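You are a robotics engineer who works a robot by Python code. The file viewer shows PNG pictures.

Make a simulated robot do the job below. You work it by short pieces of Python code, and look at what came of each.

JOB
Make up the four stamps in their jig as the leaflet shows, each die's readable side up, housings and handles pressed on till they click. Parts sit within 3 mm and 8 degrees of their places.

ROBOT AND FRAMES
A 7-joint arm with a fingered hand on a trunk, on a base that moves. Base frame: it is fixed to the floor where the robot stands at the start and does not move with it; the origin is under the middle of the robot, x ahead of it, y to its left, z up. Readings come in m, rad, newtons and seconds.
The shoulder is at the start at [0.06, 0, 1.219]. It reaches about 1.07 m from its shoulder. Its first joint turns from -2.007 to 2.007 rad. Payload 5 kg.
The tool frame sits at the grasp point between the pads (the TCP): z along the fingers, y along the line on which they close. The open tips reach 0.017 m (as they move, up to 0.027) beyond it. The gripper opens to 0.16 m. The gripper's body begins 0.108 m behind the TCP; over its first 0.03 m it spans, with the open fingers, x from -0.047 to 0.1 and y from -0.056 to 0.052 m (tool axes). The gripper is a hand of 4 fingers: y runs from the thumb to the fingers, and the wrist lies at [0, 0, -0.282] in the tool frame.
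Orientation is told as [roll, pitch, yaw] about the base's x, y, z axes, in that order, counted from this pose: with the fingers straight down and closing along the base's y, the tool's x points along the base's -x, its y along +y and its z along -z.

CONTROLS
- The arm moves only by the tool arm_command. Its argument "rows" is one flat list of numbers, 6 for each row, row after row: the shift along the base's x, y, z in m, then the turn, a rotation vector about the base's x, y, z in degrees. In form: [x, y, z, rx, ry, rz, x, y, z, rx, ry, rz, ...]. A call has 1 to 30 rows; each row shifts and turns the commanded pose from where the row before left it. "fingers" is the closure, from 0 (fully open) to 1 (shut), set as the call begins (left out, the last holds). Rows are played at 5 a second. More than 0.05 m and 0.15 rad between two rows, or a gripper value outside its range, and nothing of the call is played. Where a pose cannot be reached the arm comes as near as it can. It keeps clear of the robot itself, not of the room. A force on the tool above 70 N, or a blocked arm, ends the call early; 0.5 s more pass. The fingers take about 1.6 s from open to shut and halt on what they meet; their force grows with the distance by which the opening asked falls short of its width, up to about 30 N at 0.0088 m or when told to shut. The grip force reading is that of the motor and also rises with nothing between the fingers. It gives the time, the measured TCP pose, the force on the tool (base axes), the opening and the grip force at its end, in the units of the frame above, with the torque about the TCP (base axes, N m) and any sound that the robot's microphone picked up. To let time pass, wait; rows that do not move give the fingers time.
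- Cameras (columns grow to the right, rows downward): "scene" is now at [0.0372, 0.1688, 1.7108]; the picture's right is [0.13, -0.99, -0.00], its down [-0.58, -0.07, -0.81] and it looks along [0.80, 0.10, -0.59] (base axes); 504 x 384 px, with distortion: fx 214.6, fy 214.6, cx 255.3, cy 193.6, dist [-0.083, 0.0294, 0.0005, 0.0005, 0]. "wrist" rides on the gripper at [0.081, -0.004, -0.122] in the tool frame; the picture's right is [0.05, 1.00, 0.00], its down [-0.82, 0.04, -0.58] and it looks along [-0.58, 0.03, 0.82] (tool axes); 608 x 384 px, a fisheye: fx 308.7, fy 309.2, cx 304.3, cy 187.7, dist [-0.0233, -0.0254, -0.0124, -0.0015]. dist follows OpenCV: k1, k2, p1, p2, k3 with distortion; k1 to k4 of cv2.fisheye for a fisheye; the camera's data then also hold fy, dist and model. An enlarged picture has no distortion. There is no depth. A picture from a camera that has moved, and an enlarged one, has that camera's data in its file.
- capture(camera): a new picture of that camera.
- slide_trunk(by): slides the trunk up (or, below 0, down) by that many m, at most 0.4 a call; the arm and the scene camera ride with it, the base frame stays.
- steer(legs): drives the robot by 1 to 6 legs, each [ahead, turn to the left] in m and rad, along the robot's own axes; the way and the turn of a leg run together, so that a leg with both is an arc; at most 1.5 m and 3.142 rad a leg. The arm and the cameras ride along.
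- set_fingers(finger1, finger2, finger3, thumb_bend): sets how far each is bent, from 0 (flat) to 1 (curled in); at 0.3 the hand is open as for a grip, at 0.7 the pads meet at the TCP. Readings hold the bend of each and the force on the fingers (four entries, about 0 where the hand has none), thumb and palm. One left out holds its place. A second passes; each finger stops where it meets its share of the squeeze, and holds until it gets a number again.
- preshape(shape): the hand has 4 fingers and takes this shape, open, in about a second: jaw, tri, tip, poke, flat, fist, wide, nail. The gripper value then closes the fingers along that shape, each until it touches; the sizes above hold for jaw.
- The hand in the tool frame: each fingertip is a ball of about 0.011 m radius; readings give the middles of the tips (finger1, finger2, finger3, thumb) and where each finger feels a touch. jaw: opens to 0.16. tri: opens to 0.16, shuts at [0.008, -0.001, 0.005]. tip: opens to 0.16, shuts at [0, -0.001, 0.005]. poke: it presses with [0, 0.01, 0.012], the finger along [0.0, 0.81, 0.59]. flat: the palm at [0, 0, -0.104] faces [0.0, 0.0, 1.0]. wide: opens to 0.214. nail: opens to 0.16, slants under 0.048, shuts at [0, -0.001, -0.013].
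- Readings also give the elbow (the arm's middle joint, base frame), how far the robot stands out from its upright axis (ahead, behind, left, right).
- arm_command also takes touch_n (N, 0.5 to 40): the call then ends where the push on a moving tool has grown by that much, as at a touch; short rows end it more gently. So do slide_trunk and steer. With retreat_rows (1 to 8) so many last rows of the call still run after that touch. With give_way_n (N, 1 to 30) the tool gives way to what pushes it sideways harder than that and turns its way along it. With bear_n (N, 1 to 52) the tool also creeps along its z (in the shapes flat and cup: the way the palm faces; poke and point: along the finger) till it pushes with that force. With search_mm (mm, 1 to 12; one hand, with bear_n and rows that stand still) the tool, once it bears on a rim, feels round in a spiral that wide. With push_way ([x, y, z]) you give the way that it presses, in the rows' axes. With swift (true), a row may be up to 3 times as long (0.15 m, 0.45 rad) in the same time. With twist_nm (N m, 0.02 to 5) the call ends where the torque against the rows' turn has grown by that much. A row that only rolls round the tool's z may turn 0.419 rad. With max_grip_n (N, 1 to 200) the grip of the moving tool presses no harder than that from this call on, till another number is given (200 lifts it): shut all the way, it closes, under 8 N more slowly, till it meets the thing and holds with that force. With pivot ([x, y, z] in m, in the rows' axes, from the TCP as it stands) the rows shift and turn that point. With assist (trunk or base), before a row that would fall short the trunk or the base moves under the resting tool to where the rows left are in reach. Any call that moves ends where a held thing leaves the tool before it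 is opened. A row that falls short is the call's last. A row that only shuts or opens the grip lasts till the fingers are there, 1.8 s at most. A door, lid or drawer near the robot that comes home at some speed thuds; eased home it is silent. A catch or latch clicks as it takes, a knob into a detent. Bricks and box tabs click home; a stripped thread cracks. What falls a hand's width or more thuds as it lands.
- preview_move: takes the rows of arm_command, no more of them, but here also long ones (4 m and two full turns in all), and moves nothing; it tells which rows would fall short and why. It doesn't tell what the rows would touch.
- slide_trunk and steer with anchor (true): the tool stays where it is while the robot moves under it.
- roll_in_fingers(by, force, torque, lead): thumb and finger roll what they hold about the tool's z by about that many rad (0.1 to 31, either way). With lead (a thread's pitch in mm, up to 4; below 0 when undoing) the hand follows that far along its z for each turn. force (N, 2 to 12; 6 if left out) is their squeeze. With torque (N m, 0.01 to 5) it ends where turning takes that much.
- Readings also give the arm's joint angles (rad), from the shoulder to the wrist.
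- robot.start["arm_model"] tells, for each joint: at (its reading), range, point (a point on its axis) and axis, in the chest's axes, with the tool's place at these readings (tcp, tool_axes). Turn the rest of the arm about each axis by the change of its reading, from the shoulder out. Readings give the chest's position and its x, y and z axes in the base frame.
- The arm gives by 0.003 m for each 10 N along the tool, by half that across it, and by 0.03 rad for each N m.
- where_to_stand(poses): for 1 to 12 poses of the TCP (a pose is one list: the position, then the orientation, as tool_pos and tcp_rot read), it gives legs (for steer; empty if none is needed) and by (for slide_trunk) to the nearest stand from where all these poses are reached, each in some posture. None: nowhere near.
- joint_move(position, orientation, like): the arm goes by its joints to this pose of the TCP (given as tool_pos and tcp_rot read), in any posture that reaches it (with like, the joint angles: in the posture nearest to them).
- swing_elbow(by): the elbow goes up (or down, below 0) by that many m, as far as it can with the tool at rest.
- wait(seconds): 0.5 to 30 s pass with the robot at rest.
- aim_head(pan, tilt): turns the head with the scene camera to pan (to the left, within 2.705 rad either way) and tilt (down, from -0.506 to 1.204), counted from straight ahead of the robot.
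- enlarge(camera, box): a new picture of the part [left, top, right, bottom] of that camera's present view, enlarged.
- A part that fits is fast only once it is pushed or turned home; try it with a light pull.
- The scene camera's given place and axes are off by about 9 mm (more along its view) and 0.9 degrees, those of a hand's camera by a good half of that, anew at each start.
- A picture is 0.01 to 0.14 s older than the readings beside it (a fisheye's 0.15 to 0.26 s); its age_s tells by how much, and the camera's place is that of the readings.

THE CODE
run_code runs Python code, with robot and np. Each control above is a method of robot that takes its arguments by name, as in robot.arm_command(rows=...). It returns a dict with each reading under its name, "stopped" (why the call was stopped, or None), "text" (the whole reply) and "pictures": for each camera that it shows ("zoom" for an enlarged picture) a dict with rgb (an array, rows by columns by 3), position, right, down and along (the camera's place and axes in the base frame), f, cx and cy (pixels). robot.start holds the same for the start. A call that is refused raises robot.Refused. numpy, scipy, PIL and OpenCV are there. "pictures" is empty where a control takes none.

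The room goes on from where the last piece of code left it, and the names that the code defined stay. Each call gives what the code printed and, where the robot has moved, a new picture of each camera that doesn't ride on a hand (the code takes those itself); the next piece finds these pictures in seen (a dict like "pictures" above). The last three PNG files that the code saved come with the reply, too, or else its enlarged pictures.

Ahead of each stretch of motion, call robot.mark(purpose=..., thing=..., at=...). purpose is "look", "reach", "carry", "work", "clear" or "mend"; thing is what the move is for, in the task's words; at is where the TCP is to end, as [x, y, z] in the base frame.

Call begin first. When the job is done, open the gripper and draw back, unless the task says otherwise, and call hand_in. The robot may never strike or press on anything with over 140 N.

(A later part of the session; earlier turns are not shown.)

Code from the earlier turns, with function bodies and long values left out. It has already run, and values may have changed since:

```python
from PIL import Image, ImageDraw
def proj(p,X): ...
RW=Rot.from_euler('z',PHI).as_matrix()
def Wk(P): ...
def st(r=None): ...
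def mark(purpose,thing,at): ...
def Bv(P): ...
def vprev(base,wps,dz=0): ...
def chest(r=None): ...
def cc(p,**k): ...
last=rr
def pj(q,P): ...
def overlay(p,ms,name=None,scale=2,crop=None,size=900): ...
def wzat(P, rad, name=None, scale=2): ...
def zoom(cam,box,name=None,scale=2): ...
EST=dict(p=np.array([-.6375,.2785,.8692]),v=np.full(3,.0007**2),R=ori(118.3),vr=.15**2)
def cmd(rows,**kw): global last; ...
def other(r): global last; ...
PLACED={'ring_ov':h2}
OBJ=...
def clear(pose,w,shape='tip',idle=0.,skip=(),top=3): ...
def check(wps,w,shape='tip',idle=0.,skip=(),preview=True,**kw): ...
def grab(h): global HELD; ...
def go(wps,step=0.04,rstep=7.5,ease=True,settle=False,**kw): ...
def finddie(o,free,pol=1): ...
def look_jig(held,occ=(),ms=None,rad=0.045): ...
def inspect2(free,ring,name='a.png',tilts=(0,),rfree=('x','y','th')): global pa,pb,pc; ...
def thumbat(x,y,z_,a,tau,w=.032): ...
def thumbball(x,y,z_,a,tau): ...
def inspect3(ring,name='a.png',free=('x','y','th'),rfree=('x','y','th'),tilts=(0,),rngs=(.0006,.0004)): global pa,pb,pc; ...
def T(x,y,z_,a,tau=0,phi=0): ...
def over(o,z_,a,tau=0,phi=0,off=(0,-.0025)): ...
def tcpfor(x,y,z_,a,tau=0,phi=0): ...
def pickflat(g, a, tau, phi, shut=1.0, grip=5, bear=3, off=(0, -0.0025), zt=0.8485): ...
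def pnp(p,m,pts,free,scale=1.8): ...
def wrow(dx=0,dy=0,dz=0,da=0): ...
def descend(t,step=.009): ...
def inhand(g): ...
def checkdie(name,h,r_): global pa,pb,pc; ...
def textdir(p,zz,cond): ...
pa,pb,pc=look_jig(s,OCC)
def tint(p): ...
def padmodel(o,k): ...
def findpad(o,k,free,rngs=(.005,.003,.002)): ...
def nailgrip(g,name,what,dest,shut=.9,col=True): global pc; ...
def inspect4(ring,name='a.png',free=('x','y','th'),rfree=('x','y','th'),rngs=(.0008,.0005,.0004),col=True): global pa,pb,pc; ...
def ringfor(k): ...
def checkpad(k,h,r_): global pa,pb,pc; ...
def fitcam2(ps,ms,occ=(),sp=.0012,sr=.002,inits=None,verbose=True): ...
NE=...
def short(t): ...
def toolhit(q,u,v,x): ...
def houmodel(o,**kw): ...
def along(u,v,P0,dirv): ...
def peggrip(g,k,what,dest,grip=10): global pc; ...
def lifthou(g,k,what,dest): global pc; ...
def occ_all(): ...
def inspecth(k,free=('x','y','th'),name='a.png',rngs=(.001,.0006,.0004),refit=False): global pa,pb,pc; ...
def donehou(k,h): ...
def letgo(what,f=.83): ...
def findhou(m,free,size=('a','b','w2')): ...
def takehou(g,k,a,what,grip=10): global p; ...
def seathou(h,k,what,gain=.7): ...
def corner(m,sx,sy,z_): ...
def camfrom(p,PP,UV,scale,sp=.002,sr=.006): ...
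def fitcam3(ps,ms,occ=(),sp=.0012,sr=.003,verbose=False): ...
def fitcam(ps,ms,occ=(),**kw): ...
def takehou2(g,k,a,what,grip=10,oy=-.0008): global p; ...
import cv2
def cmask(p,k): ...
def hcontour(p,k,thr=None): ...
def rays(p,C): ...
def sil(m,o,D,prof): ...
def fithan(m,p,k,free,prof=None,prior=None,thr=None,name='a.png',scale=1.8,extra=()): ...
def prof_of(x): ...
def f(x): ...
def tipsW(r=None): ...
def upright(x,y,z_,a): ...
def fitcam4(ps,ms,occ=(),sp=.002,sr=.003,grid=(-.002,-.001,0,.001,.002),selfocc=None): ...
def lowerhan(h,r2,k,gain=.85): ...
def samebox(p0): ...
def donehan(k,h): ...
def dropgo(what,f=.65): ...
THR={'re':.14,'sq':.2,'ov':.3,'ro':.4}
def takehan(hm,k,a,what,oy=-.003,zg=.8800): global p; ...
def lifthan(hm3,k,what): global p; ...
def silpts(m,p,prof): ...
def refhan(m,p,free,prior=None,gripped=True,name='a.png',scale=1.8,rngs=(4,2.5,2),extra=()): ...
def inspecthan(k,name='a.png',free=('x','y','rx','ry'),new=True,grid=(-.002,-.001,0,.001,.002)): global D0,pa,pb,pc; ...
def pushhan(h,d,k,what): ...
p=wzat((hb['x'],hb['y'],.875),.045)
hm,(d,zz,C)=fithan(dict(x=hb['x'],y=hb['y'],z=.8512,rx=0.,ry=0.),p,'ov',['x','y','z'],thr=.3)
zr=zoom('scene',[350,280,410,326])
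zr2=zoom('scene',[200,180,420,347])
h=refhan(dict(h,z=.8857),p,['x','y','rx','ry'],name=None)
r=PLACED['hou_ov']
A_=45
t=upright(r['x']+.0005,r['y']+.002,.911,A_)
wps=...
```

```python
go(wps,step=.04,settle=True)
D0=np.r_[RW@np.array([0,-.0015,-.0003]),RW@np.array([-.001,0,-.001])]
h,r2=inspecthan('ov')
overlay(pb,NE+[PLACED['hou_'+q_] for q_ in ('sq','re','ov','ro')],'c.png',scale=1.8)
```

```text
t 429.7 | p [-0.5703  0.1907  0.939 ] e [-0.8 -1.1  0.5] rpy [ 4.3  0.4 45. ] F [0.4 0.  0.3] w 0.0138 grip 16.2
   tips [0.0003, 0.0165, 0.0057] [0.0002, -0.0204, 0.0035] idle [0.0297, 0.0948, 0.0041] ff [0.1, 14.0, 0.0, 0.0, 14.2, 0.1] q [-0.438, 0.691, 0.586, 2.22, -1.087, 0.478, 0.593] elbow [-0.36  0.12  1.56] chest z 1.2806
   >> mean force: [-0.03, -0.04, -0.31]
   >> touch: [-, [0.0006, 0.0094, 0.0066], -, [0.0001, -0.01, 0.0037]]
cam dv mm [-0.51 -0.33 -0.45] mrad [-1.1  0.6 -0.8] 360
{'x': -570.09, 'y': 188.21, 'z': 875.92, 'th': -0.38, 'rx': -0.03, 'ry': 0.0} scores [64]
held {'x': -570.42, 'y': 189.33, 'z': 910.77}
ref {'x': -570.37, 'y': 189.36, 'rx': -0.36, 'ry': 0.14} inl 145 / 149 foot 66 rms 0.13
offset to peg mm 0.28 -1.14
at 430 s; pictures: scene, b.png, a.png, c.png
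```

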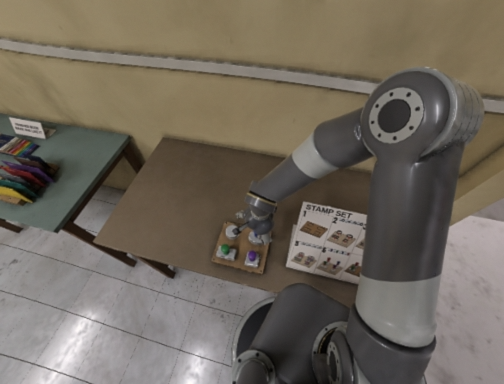

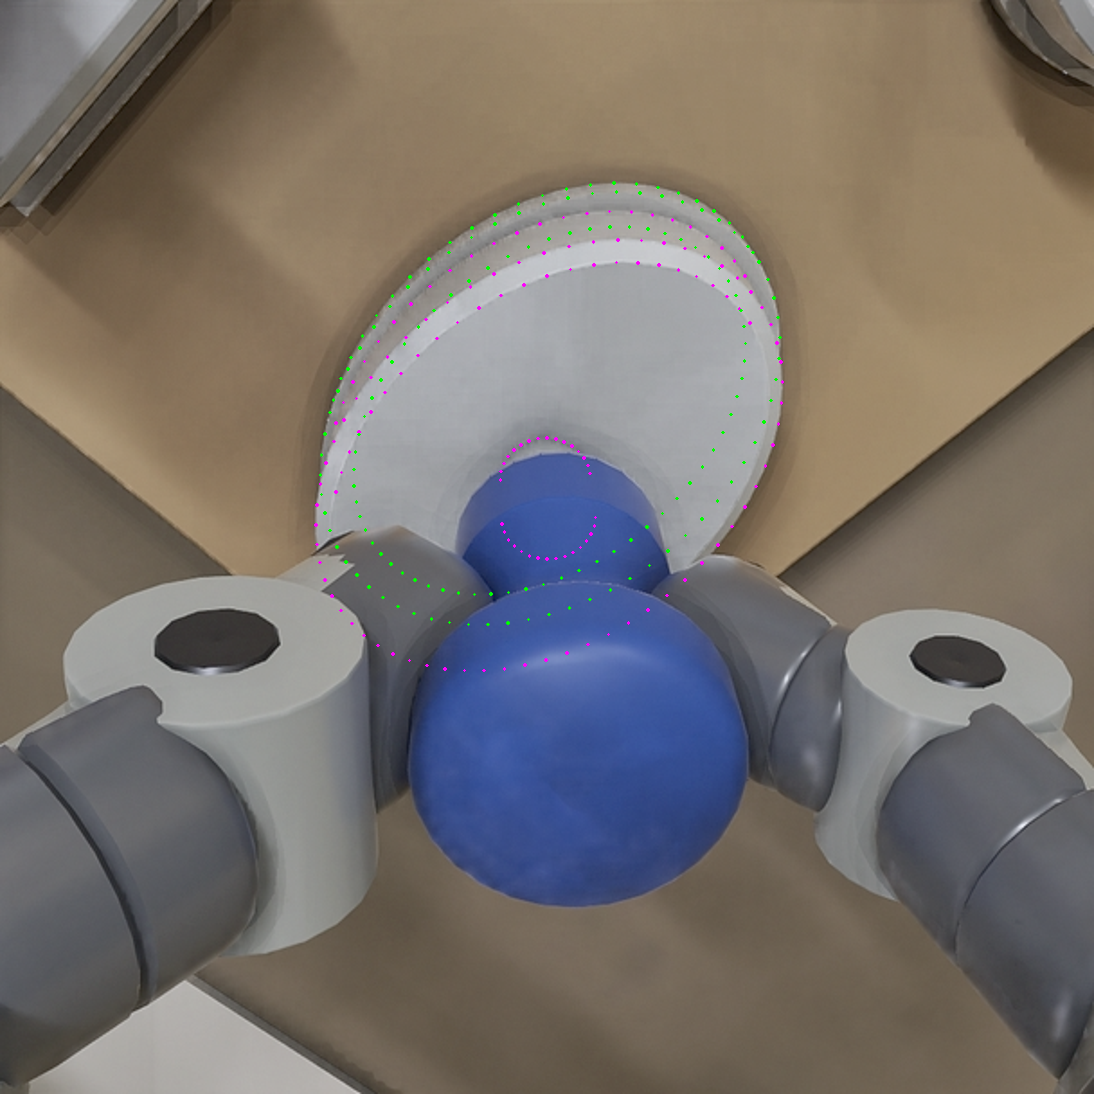

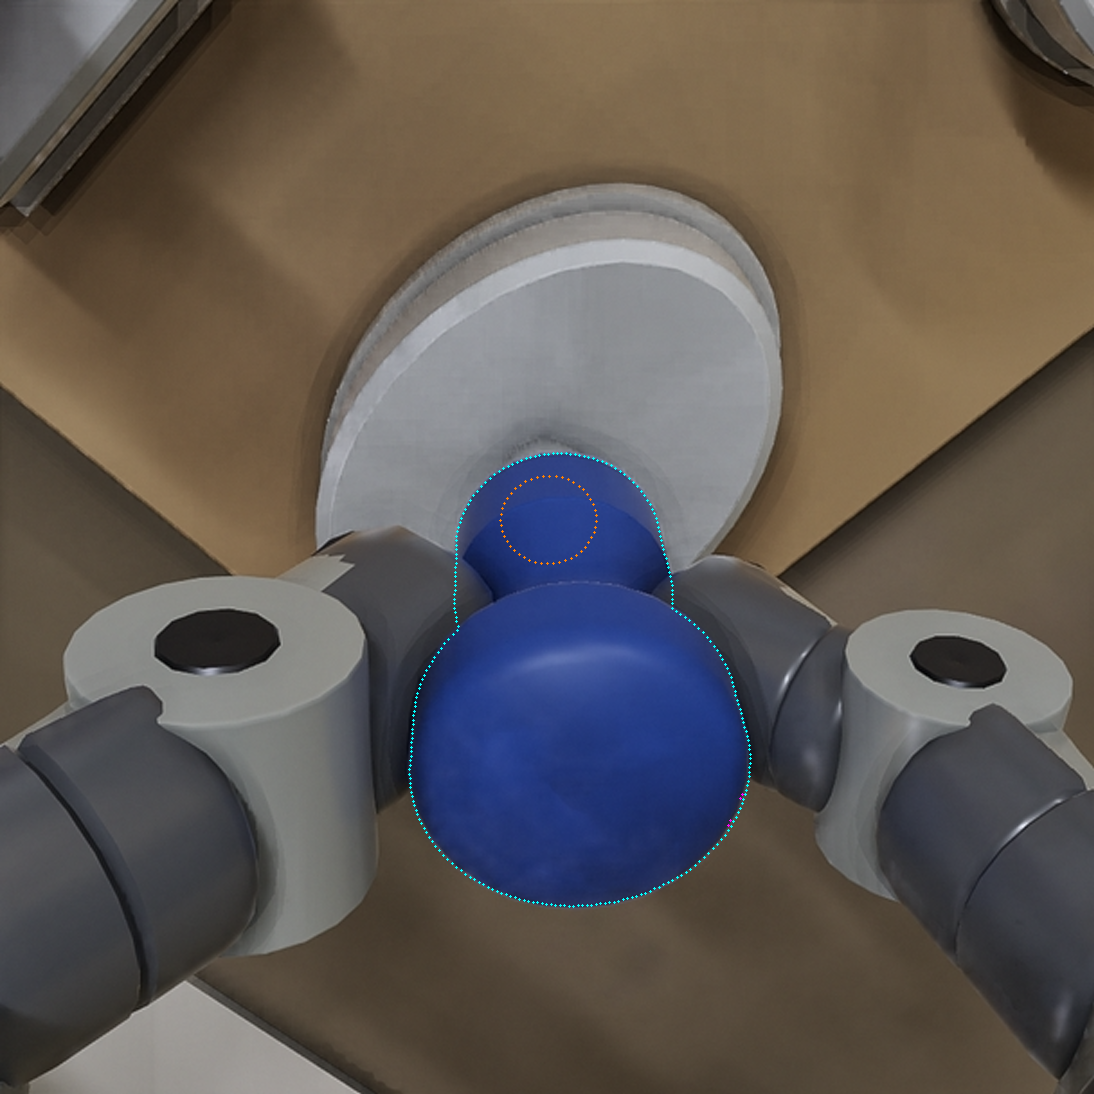

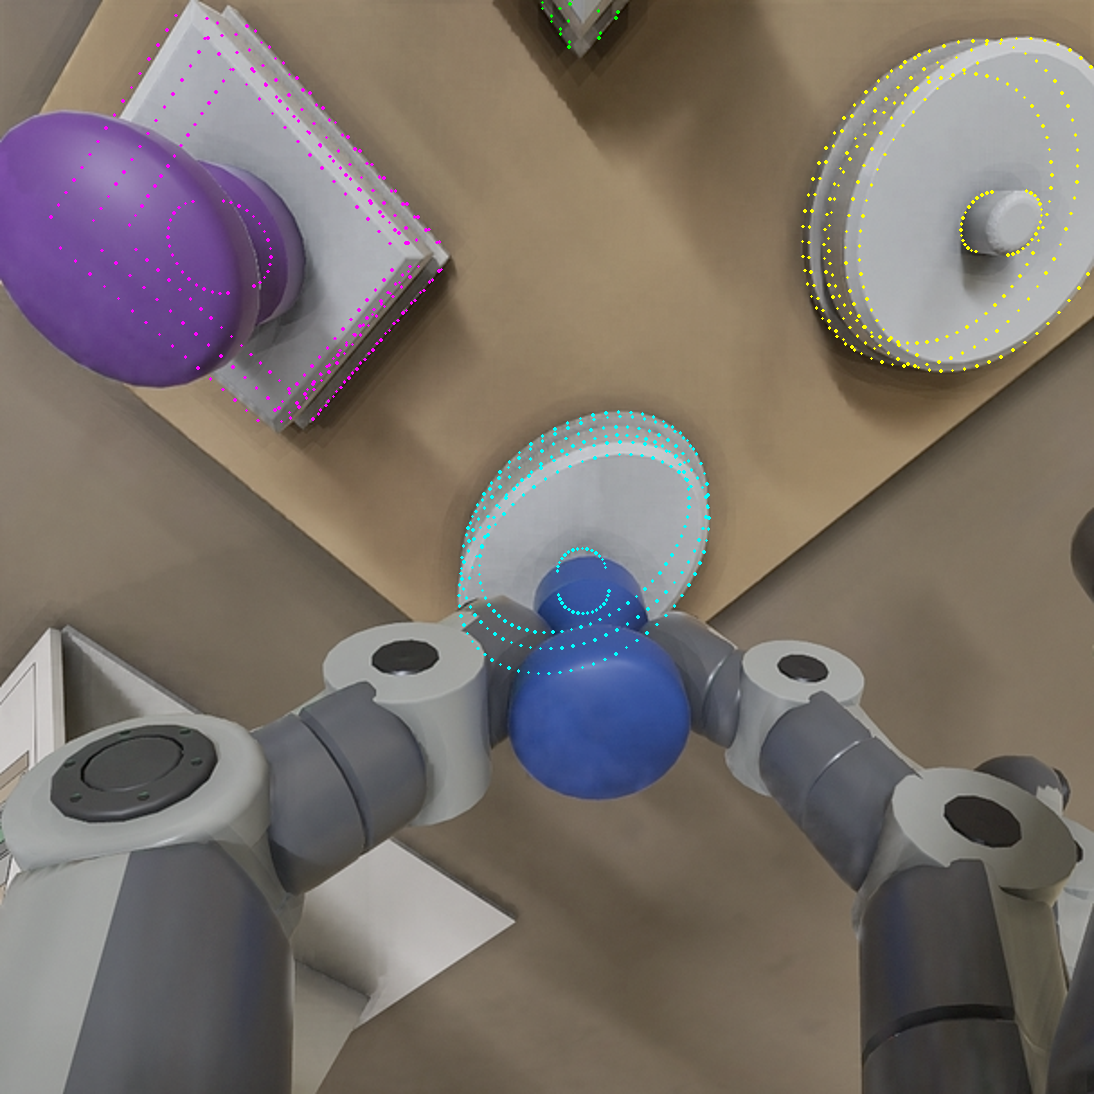

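```python
h,r2,snap=pushhan(h,.8*np.array([r2['x']-h['x'],r2['y']-h['y']]),'ov','blue handle'); print(snap)
```

```text
in hand [ -0.2033  -3.1233 -27.6258] [ -0.49    -4.4115 -81.9922]
t 432.9 | p [-0.5701  0.1908  0.9205] e [-0.1  1.7  9. ] rpy [ 4.3  0.5 45. ] F [0.1 0.  0.2] w 0.0143 grip 16.0
   tips [0.0003, 0.0165, 0.0057] [-0.0007, -0.0198, 0.0041] idle [0.0297, 0.0948, 0.0041] ff [0.0, 15.4, 0.1, 0.0, 15.7, 0.0] q [-0.487, 0.724, 0.531, 2.211, -1.127, 0.435, 0.654] elbow [-0.37  0.12  1.54] chest z 1.2806
   >> touch: [-, [-0.0002, 0.0096, 0.0063], -, [0.0007, -0.01, 0.0038]]
   >> heard: snap
   >> stopped in row 13: the force on the tool changed by as much as was asked; the commanded pose now lies on the row's line, as far along as the tool got
cam dv mm [-0.83 -0.88 -0.2 ] mrad [-1.6  1.1  0.6] 276
{'x': -570.33, 'y': 189.15, 'z': 875.92, 'th': -0.21, 'rx': -0.03, 'ry': 0.0} scores [60]
held {'x': -570.5, 'y': 188.83, 'z': 892.52}
ref {'x': -570.48, 'y': 188.95, 'rx': -0.49, 'ry': 0.49} inl 136 / 143 foot 57 rms 0.13
offset to peg mm 0.15 0.2
True
at 433 s; pictures: scene, b.png, a.png
```

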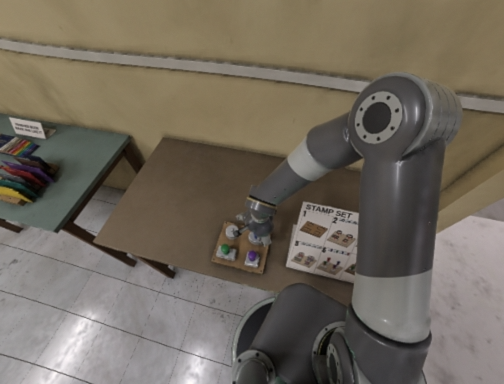

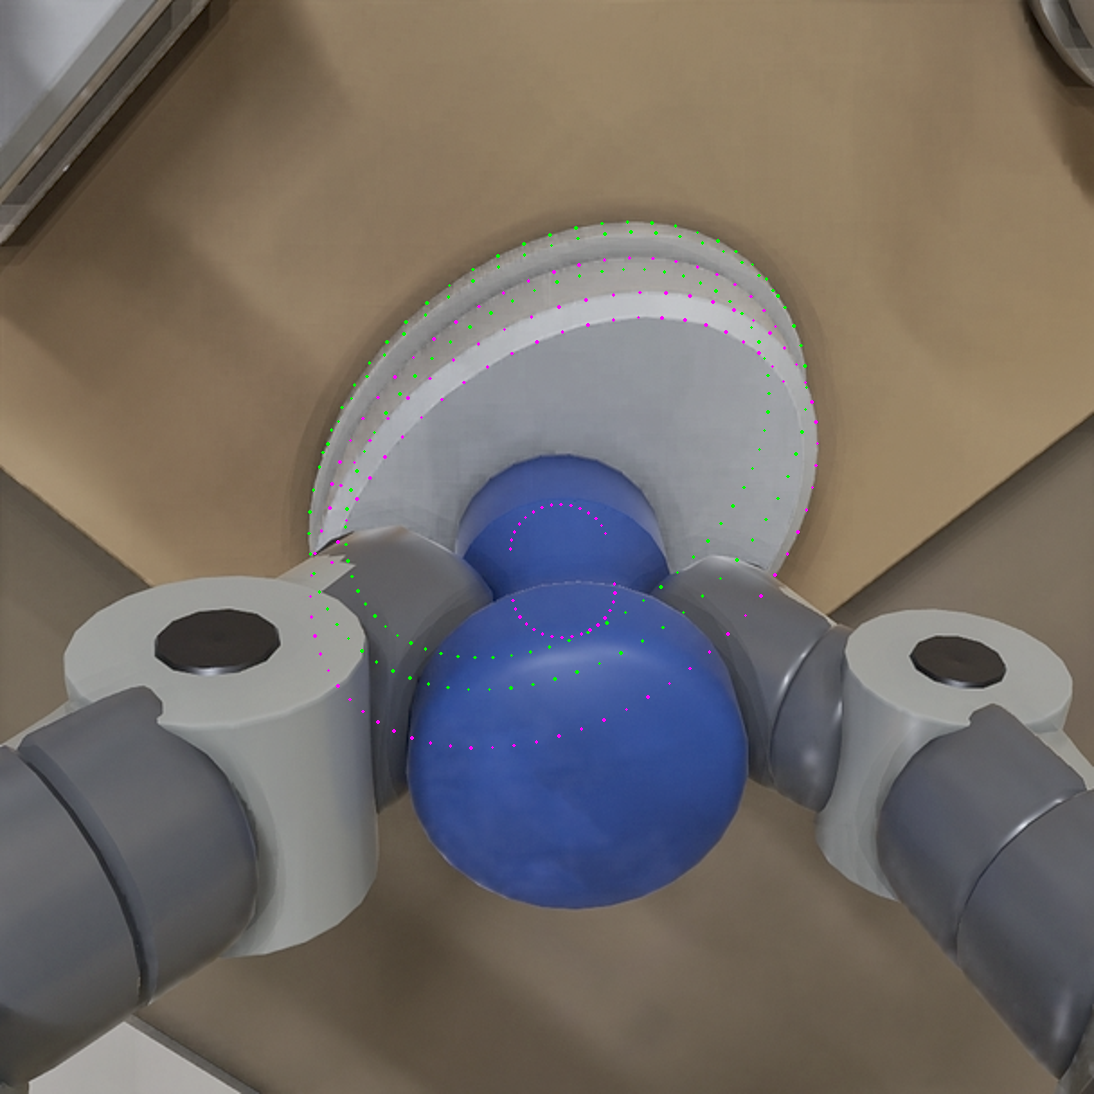

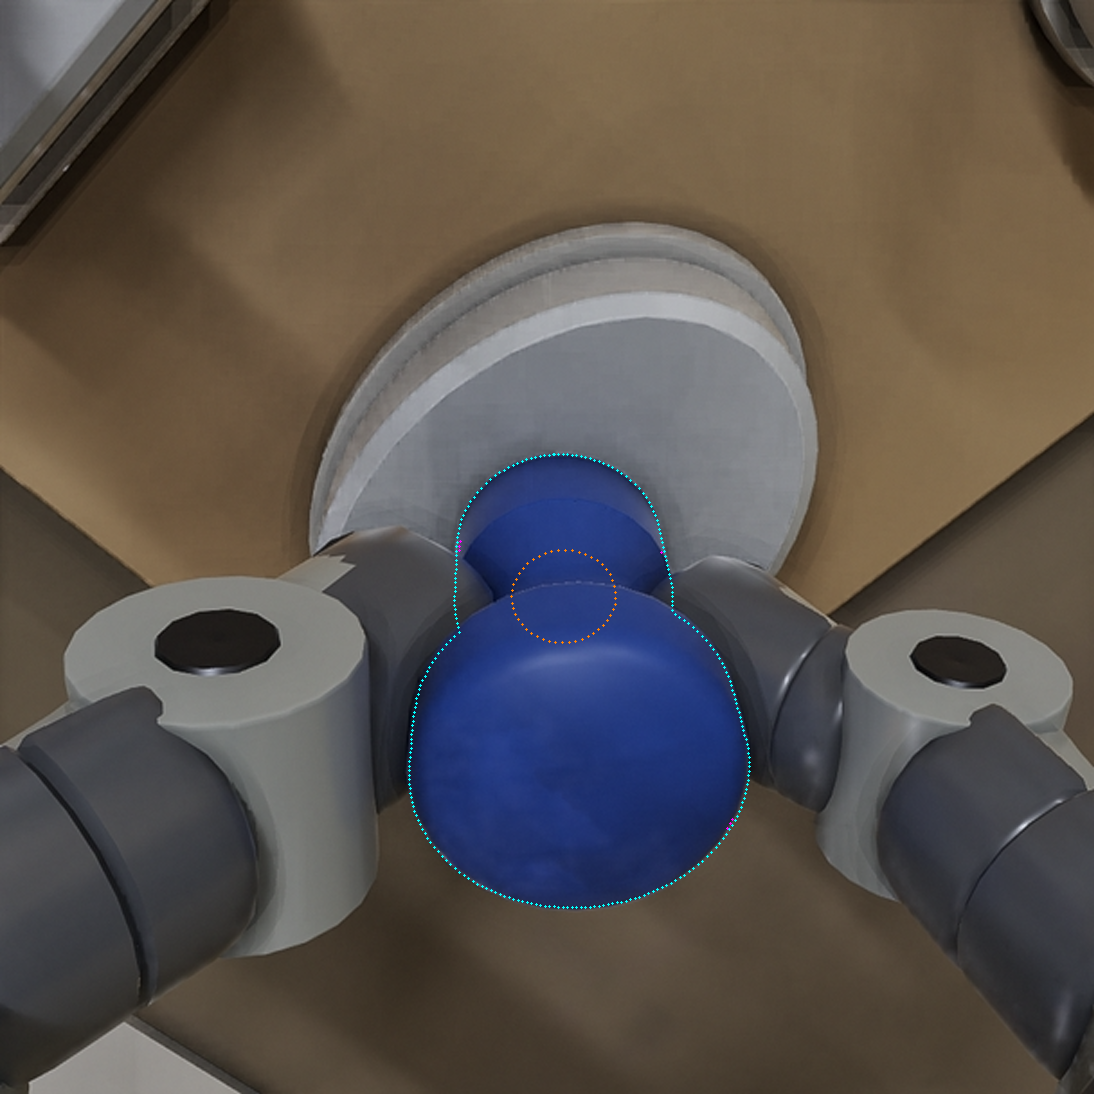

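```python
donehan('ov',h); PLACED['hou_ov'].update(x=r2['x'],y=r2['y'])
s=cmask(zr,'ro'); print(np.percentile(s,[5,50,90,98,99.5]))
hr,_=fithan(dict(x=-.085,y=.04,z=.851,rx=0.,ry=0.),zr,'ro',['x','y'],thr=.55,scale=2)
hr,_=fithan(hr,zr,'ro',['x','y'],thr=.55,scale=2)
# check the scene camera on known things
q=cc(zr2); im=cv2.resize(zr2['rgb'],None,fx=2.4,fy=2.4,interpolation=cv2.INTER_CUBIC).copy()
P=np.array([[PLACED['hou_'+k]['x'],PLACED['hou_'+k]['y'],z_] for k,z_ in (('re',.943),('sq',.943),('ov',.904),('ro',.904))]+[[-.2531,.434,.90],[hr['x'],hr['y'],.90],[-.435,.105,.85],[-.01,.105,.85]])
for u,v in (pj(q,P)+.5)*2.4: cv2.circle(im,(int(u),int(v)),3,(255,255,0),-1)
Image.fromarray(im).save('b.png')
```

```text
[0.0228 0.0807 0.1772 0.9117 1.311 ]
{'x': -86.95, 'y': 36.58} inl 54 / 97 foot 32 rms 0.13
{'x': -86.95, 'y': 36.58} inl 54 / 97 foot 32 rms 0.13
at 433 s; pictures: a.png, b.png
```

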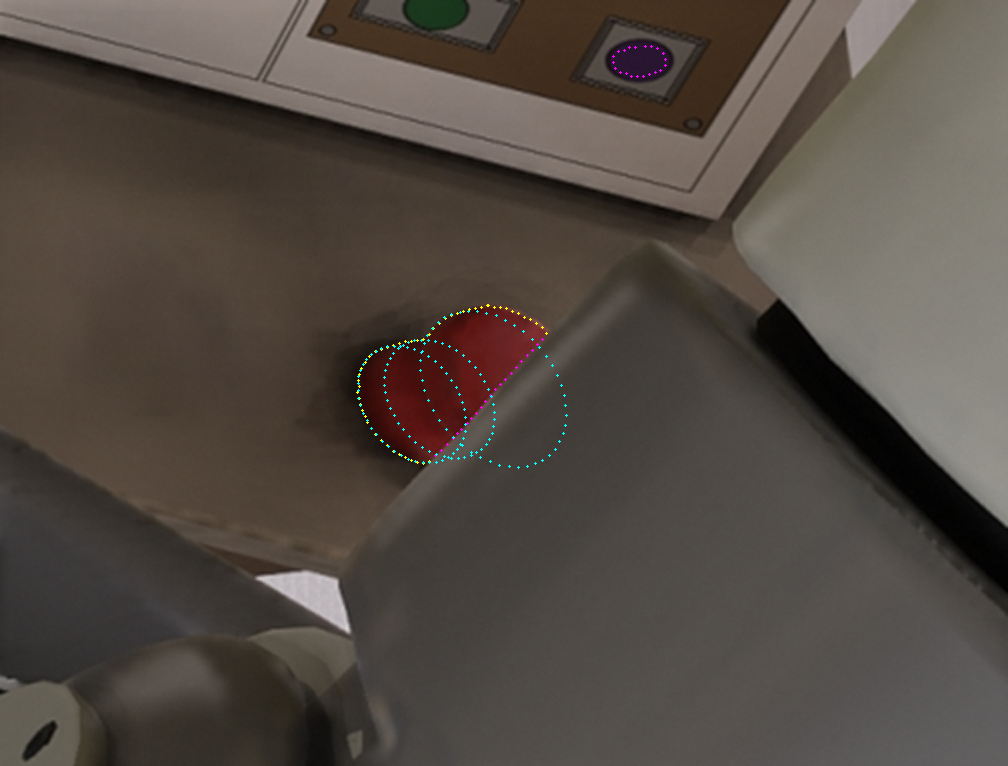

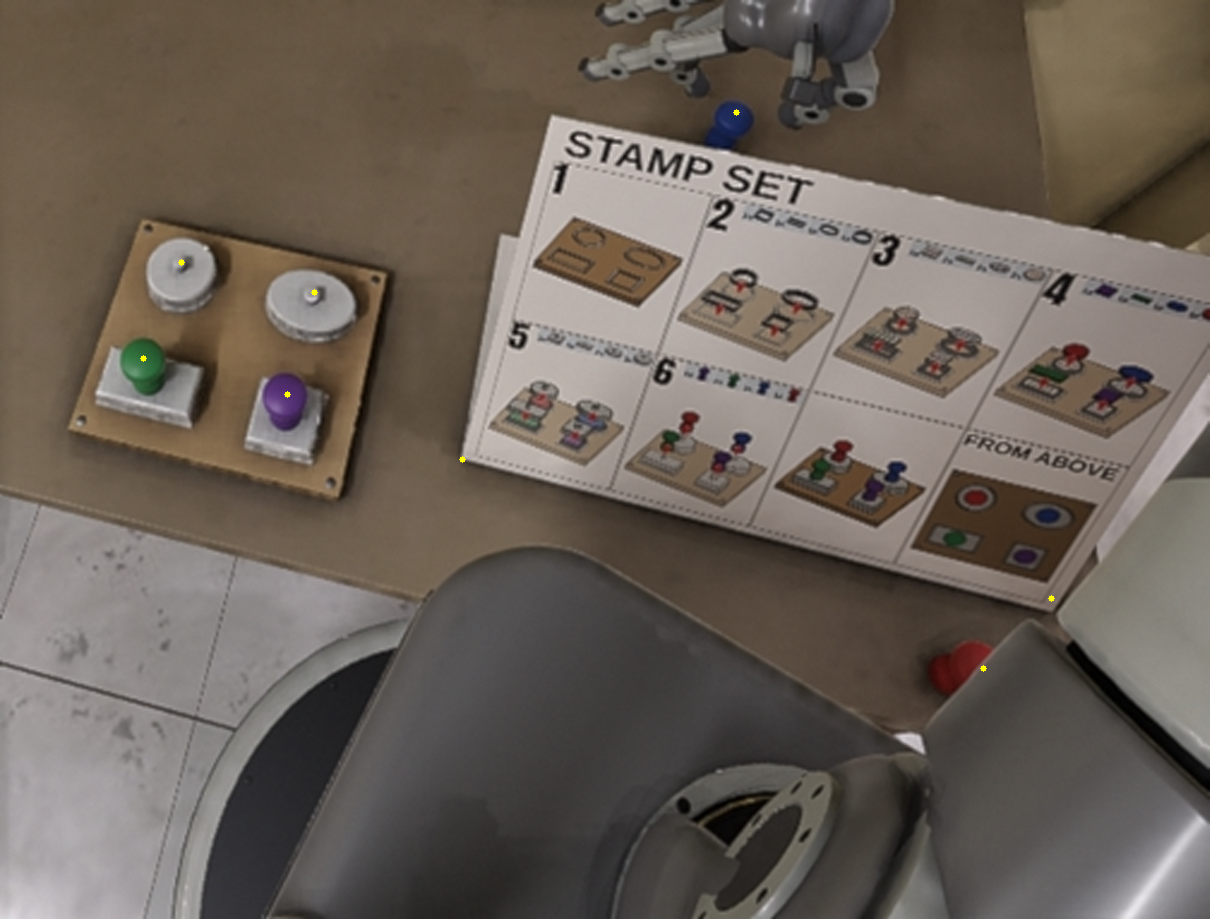

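```python
OBJ['han_ro'].update(x=hr['x'],y=hr['y'])
cp,ch=chest(); print(cp,ch)
u=np.array([np.cos(np.radians(ch)),np.sin(np.radians(ch))])
for d in (.12,.16,.20,.24):
    b=(cp[0]-d*u[0],cp[1]-d*u[1],ch); s0=np.array([-.57,.19])-d*u
    for a in (80,):
        W=[(s0[0],s0[1],.99,45),(-.5,.03,.98,58),(-.35,.045,.97,70),(-.2,.045,.955,a),(hr['x'],hr['y'],.932,a),(hr['x'],hr['y'],.88,a),(-.2,.045,.95,a),(-.35,.045,.975,a),(-.5,.06,.99,a),(-.62,.14,.99,a),(-.678,.19,.96,a),(-.678,.19,.92,a)]
        print(d,a,short(vprev(b,W))[:300])
r=PLACED['hou_ro']
for a in (20,45,60,80,100,120): print(a,clear(T(r['x'],r['y'],.92,a,3.5),.055,'tip',0,('dpeg_ro','done_ro','ring_ro','nest_ro','jig'),2),clear(T(r['x'],r['y'],.92,a,3.5),.016,'tip',1,('dpeg_ro','done_ro','ring_ro','nest_ro','jig'),2),'|',clear(T(hr['x'],hr['y'],.88,a,0),.056,'tip',0,('han_ro',),2))
```

```text
[-0.319  -0.2065  1.2806] 72.283798461287
0.12 80 OK
0.16 80 OK
0.2 80 OK
0.24 80 OK
20 [(8.9, 'on_re', 'thumb'), (28.4, 'done_re', 'thumb')] [(15.9, 'on_re', 'thumb'), (43.7, 'done_re', 'thumb')] | [(-11.1, 'leaf', 'idle'), (349.3, 'jig', 'idle')]
45 [(31.3, 'on_re', 'thumb'), (36.7, 'done_re', 'thumb')] [(33.5, 'on_re', 'thumb'), (47.0, 'on_ov', 'thumb')] | [(-11.2, 'leaf', 'idle'), (311.1, 'jig', 'idle')]
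60 [(30.0, 'on_ov', 'thumb'), (32.1, 'done_ov', 'thumb')] [(34.5, 'on_ov', 'thumb'), (45.2, 'done_ov', 'thumb')] | [(-9.1, 'leaf', 'idle'), (297.7, 'jig', 'idle')]
80 [(17.3, 'on_ov', 'thumb'), (26.2, 'done_ov', 'thumb')] [(24.0, 'on_ov', 'thumb'), (42.0, 'done_ov', 'thumb')] | [(19.2, 'leaf', 'idle'), (293.8, 'jig', 'idle')]
100 [(18.1, 'on_ov', 'thumb'), (26.5, 'done_ov', 'thumb')] [(24.6, 'on_ov', 'thumb'), (42.2, 'done_ov', 'thumb')] | [(44.9, 'leaf', 'thumb'), (293.0, 'jig', 'idle')]
120 [(31.8, 'on_ov', 'thumb'), (33.0, 'done_ov', 'thumb')] [(36.0, 'on_ov', 'thumb'), (38.0, 'done_re', 'idle')] | [(32.8, 'leaf', 'thumb'), (302.4, 'jig', 'idle')]
at 433 s; pictures: scene
```

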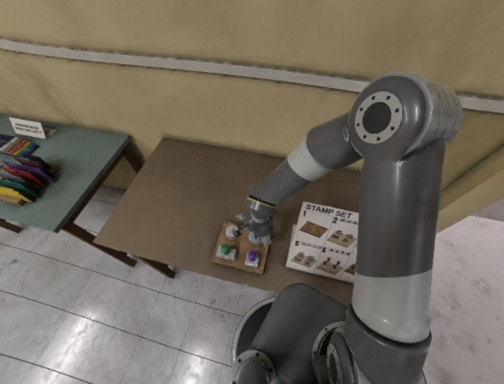

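```python
p0=st()[0]; mark('clear','blue handle',(p0[0],p0[1],.995))
cmd([wrow(dz=.0004),wrow(dz=.0003),wrow(dz=.001),wrow(dz=.006),wrow(dz=.014),wrow(dz=.020),wrow(dz=.020,da=3),wrow(dz=.013,da=5)],fingers=.65)
p0,Rw=st(); e_=Rw.as_euler('xyz',degrees=True); print(p0,e_)
print([clear(T(p0[0]-d*u[0],p0[1]-d*u[1],p0[2],e_[2],4),.056,'tip',0,(),1) for d in (0,.04,.08,.12,.18)])
```

```text
t 436.0 | p [-0.5697  0.1902  0.9953] e [ 1.4 -1.5  0.2] rpy [ 4.2  0.5 53. ] F [-0.8 -0.9  0.5] w 0.0552 grip 0.0
   tips [-0.0001, 0.0375, 0.0071] [0.0007, -0.0399, 0.0036] idle [0.0298, 0.1252, -0.0153] ff [0.0, 0.0, 0.0, 0.0, 0.1, 0.1] q [-0.276, 0.592, 0.773, 2.238, -0.96, 0.609, 0.271] elbow [-0.32  0.09  1.59] chest z 1.2806
[-0.5697  0.1902  0.9953] [ 4.2474  0.4993 53.0282]
[[(35.5, 'on_ov', 'thumb')], [(34.8, 'on_sq', 'thumb')], [(30.0, 'on_sq', 'thumb')], [(37.9, 'on_sq', 'thumb')], [(51.5, 'on_re', 'finger')]]
at 436 s; pictures: scene
```

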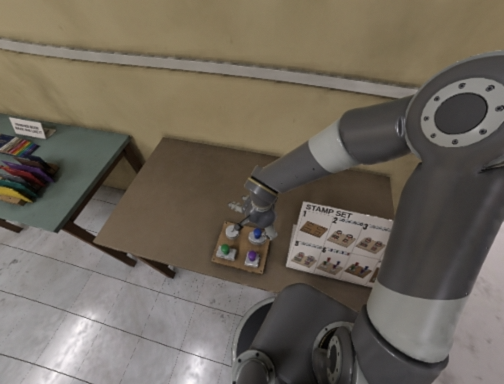

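```python
s0=robot.start['pictures']['scene']; im=cv2.resize(s0['rgb'],None,fx=2.2,fy=2.2,interpolation=cv2.INTER_CUBIC).copy()
print(Wk([0,0,0]))
an=np.linspace(0,2*np.pi,60)
for d,col in ((0,(0,255,255)),(.18,(255,0,255))):
    P=np.c_[cp[0]-d*u[0]+.345*np.cos(an),cp[1]-d*u[1]+.345*np.sin(an),0*an]
    for a_,b_ in (proj(s0,Bv(P))+.5)*2.2: cv2.circle(im,(int(a_),int(b_)),2,col,-1)
Image.fromarray(im).save('a.png')
```

```text
[0.6934 0.0419 0.    ]
at 436 s; pictures: a.png
```

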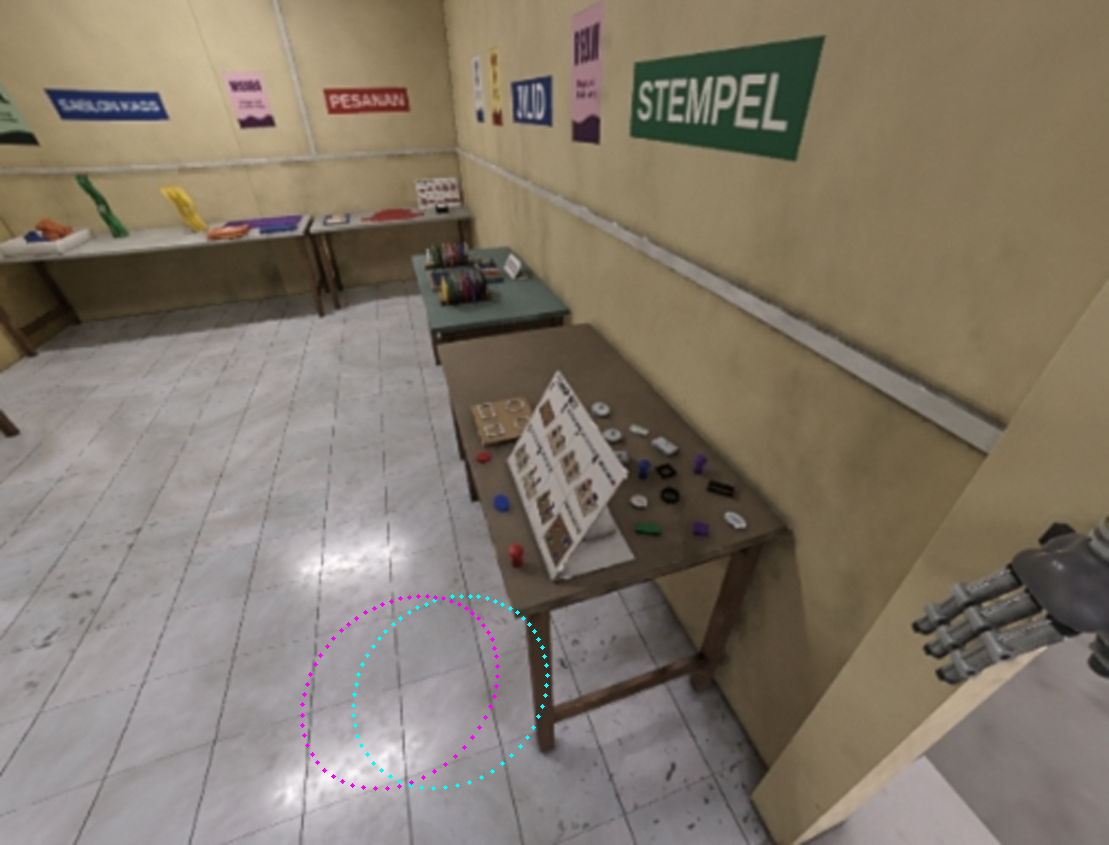

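```python
mark('reach','red handle',(hr['x'],hr['y'],.88))
rr=robot.steer(legs=[[-.18,0]]); other(rr)
EST['p']=Wk(last['raw'][0]); EST['v']=np.full(3,1e-6); last['tool_pos']=list(last['raw'][0])
print(chest(),st()[0],last['stopped'])
t=over(hr,.932,98,0,0,off=(0,-.002))
wps=[T(-.52,.02,.99,72,2),T(-.36,.025,.975,92,0),T(-.17,.032,.955,98,0),t]
check(wps,.056,'tip',0,step=.045)
```

```text
t 438.0 | p [-0.6249  0.0147  0.9955] e [ -55.3 -175.5    0.6] rpy [ 4.2  0.5 53. ] F [-0.   0.6 -0.7] w 0.0552 grip 0.0
   tips [-0.0001, 0.0375, 0.0071] [0.0007, -0.0399, 0.0036] idle [0.0298, 0.1252, -0.0153] ff [0.0, 0.0, 0.0, 0.0, 0.0, 0.0] q [-0.276, 0.593, 0.773, 2.236, -0.96, 0.609, 0.271] elbow [-0.38 -0.08  1.58] chest z 1.2807
(array([-0.3751, -0.3794,  1.2807]), np.float64(72.34782451281046)) [-0.625   0.0147  0.9959] None
15 rows; [('han_ro', (19.2, 'thumb', [-0.099, 0.036, 0.935, 98.0])), ('on_sq', (45.4, 'idle', [-0.441, 0.023, 0.983, 83.714])), ('on_re', (54.5, 'finger', [-0.625, 0.015, 0.996, 53.007])), ('leaf', (71.4, 'thumb', [-0.089, 0.036, 0.932, 98.0]))]
every row is in reach
at 438 s; pictures: scene
```

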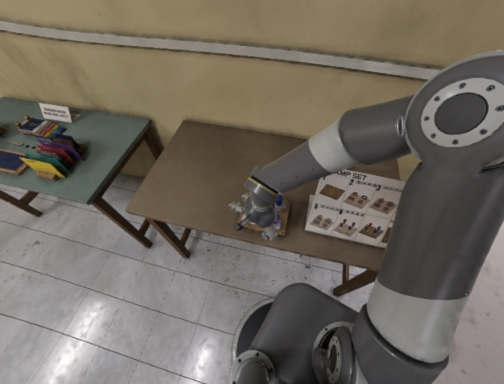

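```python
go(wps,step=.045,settle=True)
p=wzat((hr['x'],hr['y'],.875),.045); s=cmask(p,'ro'); print(np.percentile(s,[5,50,80,90,97]))
THR['ro']=.55
hm,(d,zz,C)=fithan(dict(x=hr['x'],y=hr['y'],z=.8512,rx=0.,ry=0.),p,'ro',['x','y','z'],thr=.55)
```

```text
t 441.4 | p [-0.0891  0.0362  0.9316] e [-0.3 -0.2 -0.7] rpy [ 0. -0. 98.] F [ 0.8  0.3 -0.6] w 0.0552 grip 0.1
   tips [-0.0001, 0.0375, 0.0071] [0.0007, -0.0399, 0.0036] idle [0.0298, 0.1252, -0.0153] ff [0.0, 0.0, 0.0, 0.1, 0.0, 0.0] q [0.925, 0.798, 0.681, 2.112, -1.136, 0.67, -1.723] elbow [-0.08 -0.2   1.53] chest z 1.2813
   >> mean force: [-0.1, -0.44, -0.08]
[0.0021 0.1319 0.147  0.998  1.2313]
{'x': -85.42, 'y': 40.53, 'z': 851.73} inl 241 / 242 foot 80 rms 0.14
at 441 s; pictures: scene, a.png
```

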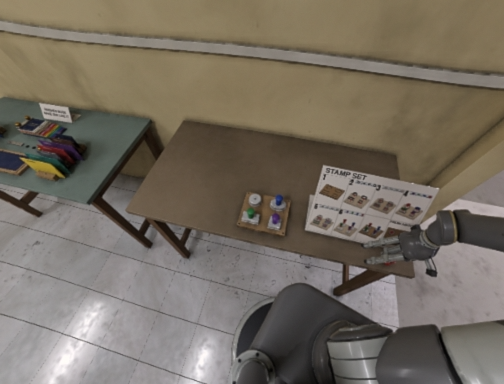

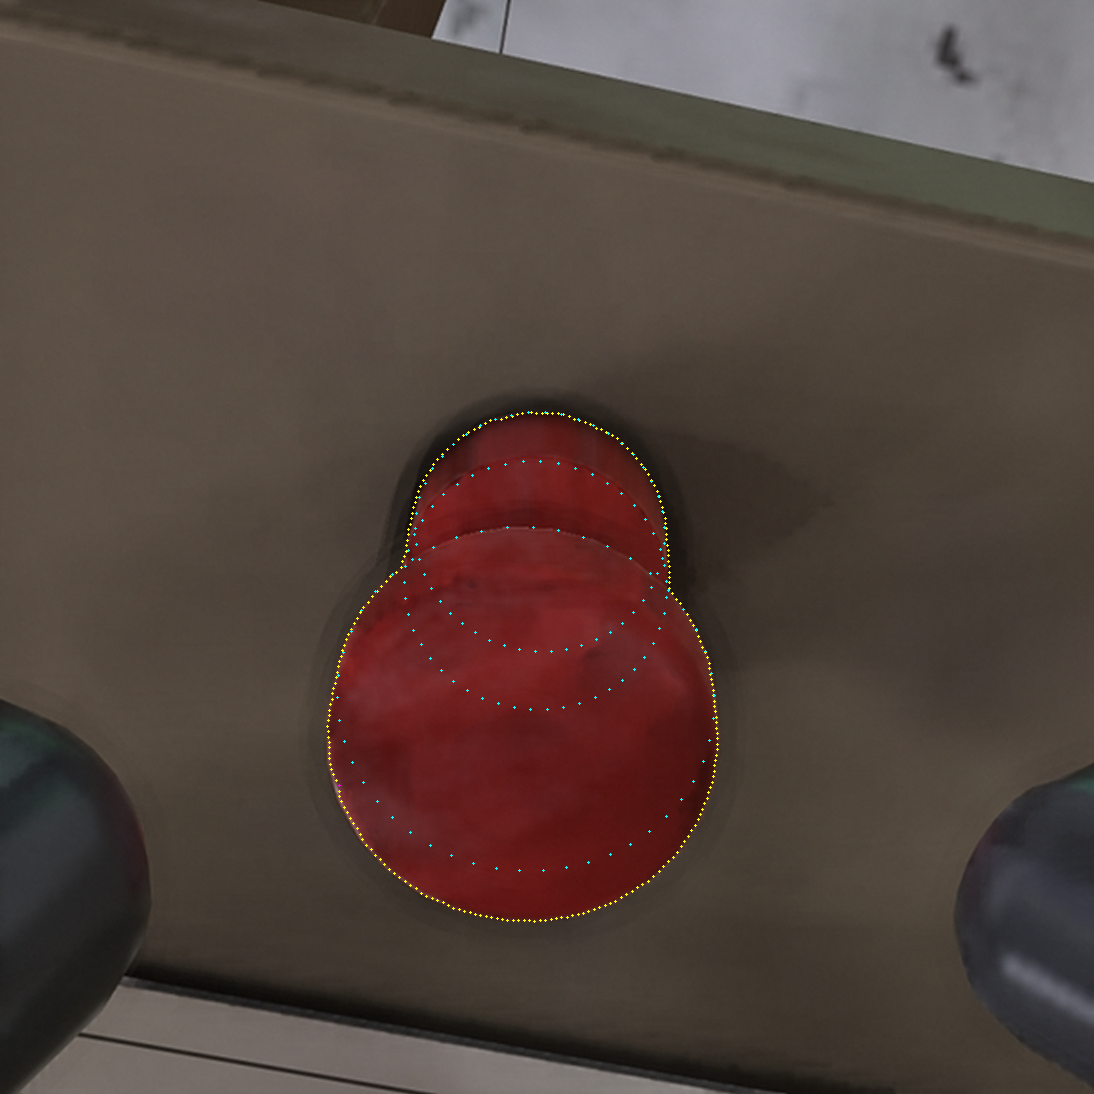

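```python
print(clear(over(hm,.88,98,0,0,off=(0,-.002)),.046,'tip',0,('han_ro',),2),clear(over(hm,.88,98,0,0,off=(0,-.002)),.016,'tip',1,('han_ro',),2))
h=takehan(hm,'ro',98,'red handle',oy=-.002)
if h:
    h2=refhan(h,p,['x','y','z','rx','ry'],prior={'z':2.}); inhand(h2)
```

```text
[(43.5, 'leaf', 'thumb'), (292.7, 'jig', 'idle')] [(37.9, 'leaf', 'idle'), (316.4, 'jig', 'idle')]
t 442.9 | p [-0.0865  0.0405  0.8802] e [2.3 0.7 0.6] rpy [ 0. -0. 98.] F [-0.4  0.2 -1.1] w 0.0448 grip 0.0
   tips [0.0004, 0.0337, 0.005] [0.0, -0.035, 0.0044] idle [0.0302, 0.124, -0.0145] ff [0.1, 0.1, 0.0, 0.0, 0.1, 0.1] q [0.852, 0.902, 0.59, 2.065, -1.23, 0.599, -1.614] elbow [-0.07 -0.17  1.49] chest z 1.2796
   >> mean force: [0.61, -0.17, -0.22]
{'x': -85.31, 'y': 39.42, 'z': 850.98} inl 201 / 226 foot 83 rms 0.15
part in hand [ -1.2659  -1.0336 -29.2492] turn -97.99919531441199
t 444.2 | p [-0.0873  0.0396  0.8803] e [-0.5  0.7  0.1] rpy [ 0. -0. 98.] F [0.4 0.5 0.5] w 0.0165 grip 0.5
   tips [0.0005, 0.0185, 0.007] [-0.0005, -0.0239, 0.0046] idle [0.0302, 0.124, -0.0145] ff [0.1, 0.4, 0.0, 0.1, 0.2, 0.0] q [0.85, 0.901, 0.588, 2.07, -1.232, 0.595, -1.609] elbow [-0.07 -0.17  1.49] chest z 1.2797
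   >> mean force: [-0.11, -0.18, 0.1]
{'x': -85.58, 'y': 40.3, 'z': 851.58, 'rx': 0.12, 'ry': 0.31} inl 202 / 269 foot 76 rms 0.19
part in hand [  0.4504  -1.7898 -28.6758] turn -97.99855068039797
BAD GRIP
at 444 s; pictures: scene, a.png
```

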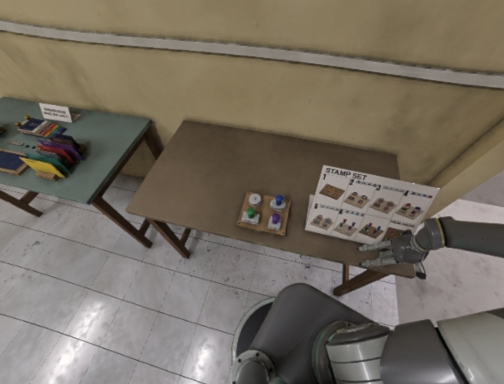

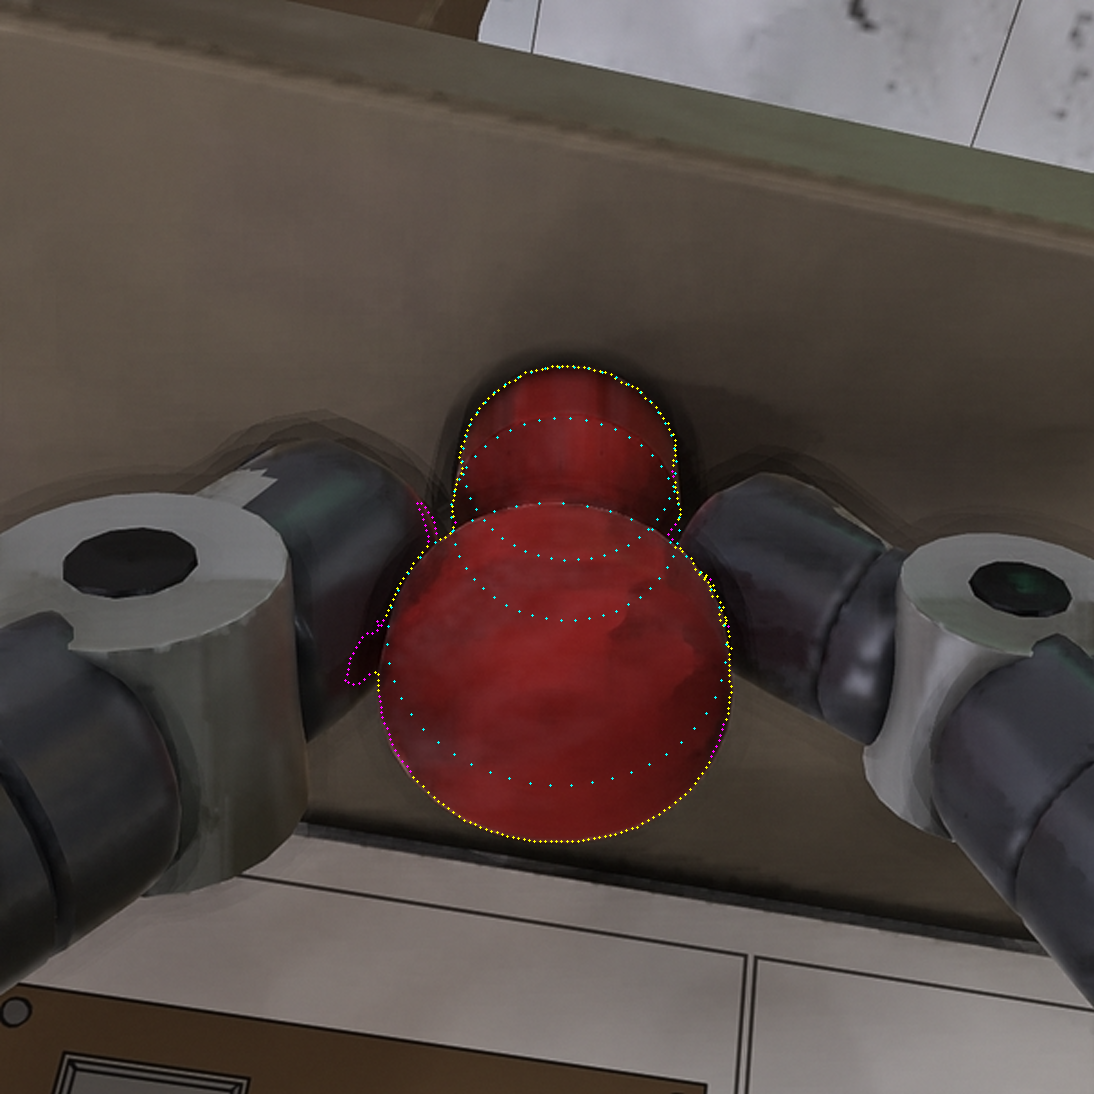

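```python
cmd([[0]*6]*2,fingers=1.0,max_grip_n=12)
p=wzat((hm['x'],hm['y'],.875),.05)
hm3,_=fithan(dict(hm,x=-.0856,y=.0403,z=.8515),p,'ro',['x','y','z','rx','ry'],prior={'z':.7},thr=THR['ro']); o=inhand(dict(hm3,th=0))
ff=last['finger forces']
if ff[1]>3 and ff[4]>3 and abs(o[0])<2.5 and np.hypot(hm3['rx'],hm3['ry'])<7:
    h=lifthan(hm3,'ro','red handle'); h2=refhan(h,p,['x','y','z','rx','ry'],prior={'z':2.}); inhand(h2)
```

```text
t 445.1 | p [-0.0874  0.0397  0.8802] e [-0.3  0.6 -0.1] rpy [ 0. -0. 98.] F [-0.4 -1.   0. ] w 0.0137 grip 12.1
   tips [-0.0007, 0.0161, 0.0063] [0.0002, -0.0202, 0.0042] idle [0.0294, 0.1073, -0.0022] ff [0.0, 11.3, 0.0, 0.1, 11.2, 0.1] q [0.85, 0.901, 0.588, 2.07, -1.232, 0.595, -1.609] elbow [-0.07 -0.17  1.49] chest z 1.2797
   >> mean force: [-0.08, -0.04, 0.14]
   >> touch: [-, [-0.0007, 0.0078, 0.0068], -, [0.0001, -0.0108, 0.0044]]
{'x': -83.6, 'y': 41.13, 'z': 852.05, 'rx': 0.24, 'ry': -4.59} inl 181 / 255 foot 66 rms 0.2
part in hand [  0.8562  -3.9204 -28.1912] turn -97.99803426352685
in hand [  0.8562  -3.9204 -28.1912] [  0.2475  -4.6158 -98.0081]
t 446.8 | p [-0.0874  0.0397  0.9134] e [-0.2 -0.1  0.7] rpy [ 0. -0. 98.] F [ 0.  -0.1 -0.6] w 0.014 grip 15.9
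   tips [-0.0007, 0.0161, 0.0063] [0.0002, -0.0202, 0.0042] idle [0.0301, 0.0953, 0.0049] ff [0.0, 14.8, 0.0, 0.0, 14.7, 0.0] q [0.897, 0.834, 0.649, 2.093, -1.169, 0.648, -1.688] elbow [-0.08 -0.19  1.52] chest z 1.2797
   >> touch: [-, [0.0005, 0.0083, 0.0059], -, [0.0001, -0.011, 0.0043]]
{'x': -83.57, 'y': 41.19, 'z': 885.42, 'rx': 0.5, 'ry': -4.84} inl 185 / 237 foot 63 rms 0.16
part in hand [  0.928   -3.9911 -27.9527] turn -97.99855019817359
in hand [  0.928   -3.9911 -27.9527] [  0.4912  -4.8512 -98.0189]
ref {'x': -83.73, 'y': 41.42, 'z': 884.71, 'rx': -0.53, 'ry': -4.9} inl 151 / 152 foot 68 rms 0.11
part in hand [  1.178   -3.8728 -28.6607] turn -97.99855019817359
at 447 s; pictures: scene, a.png
```

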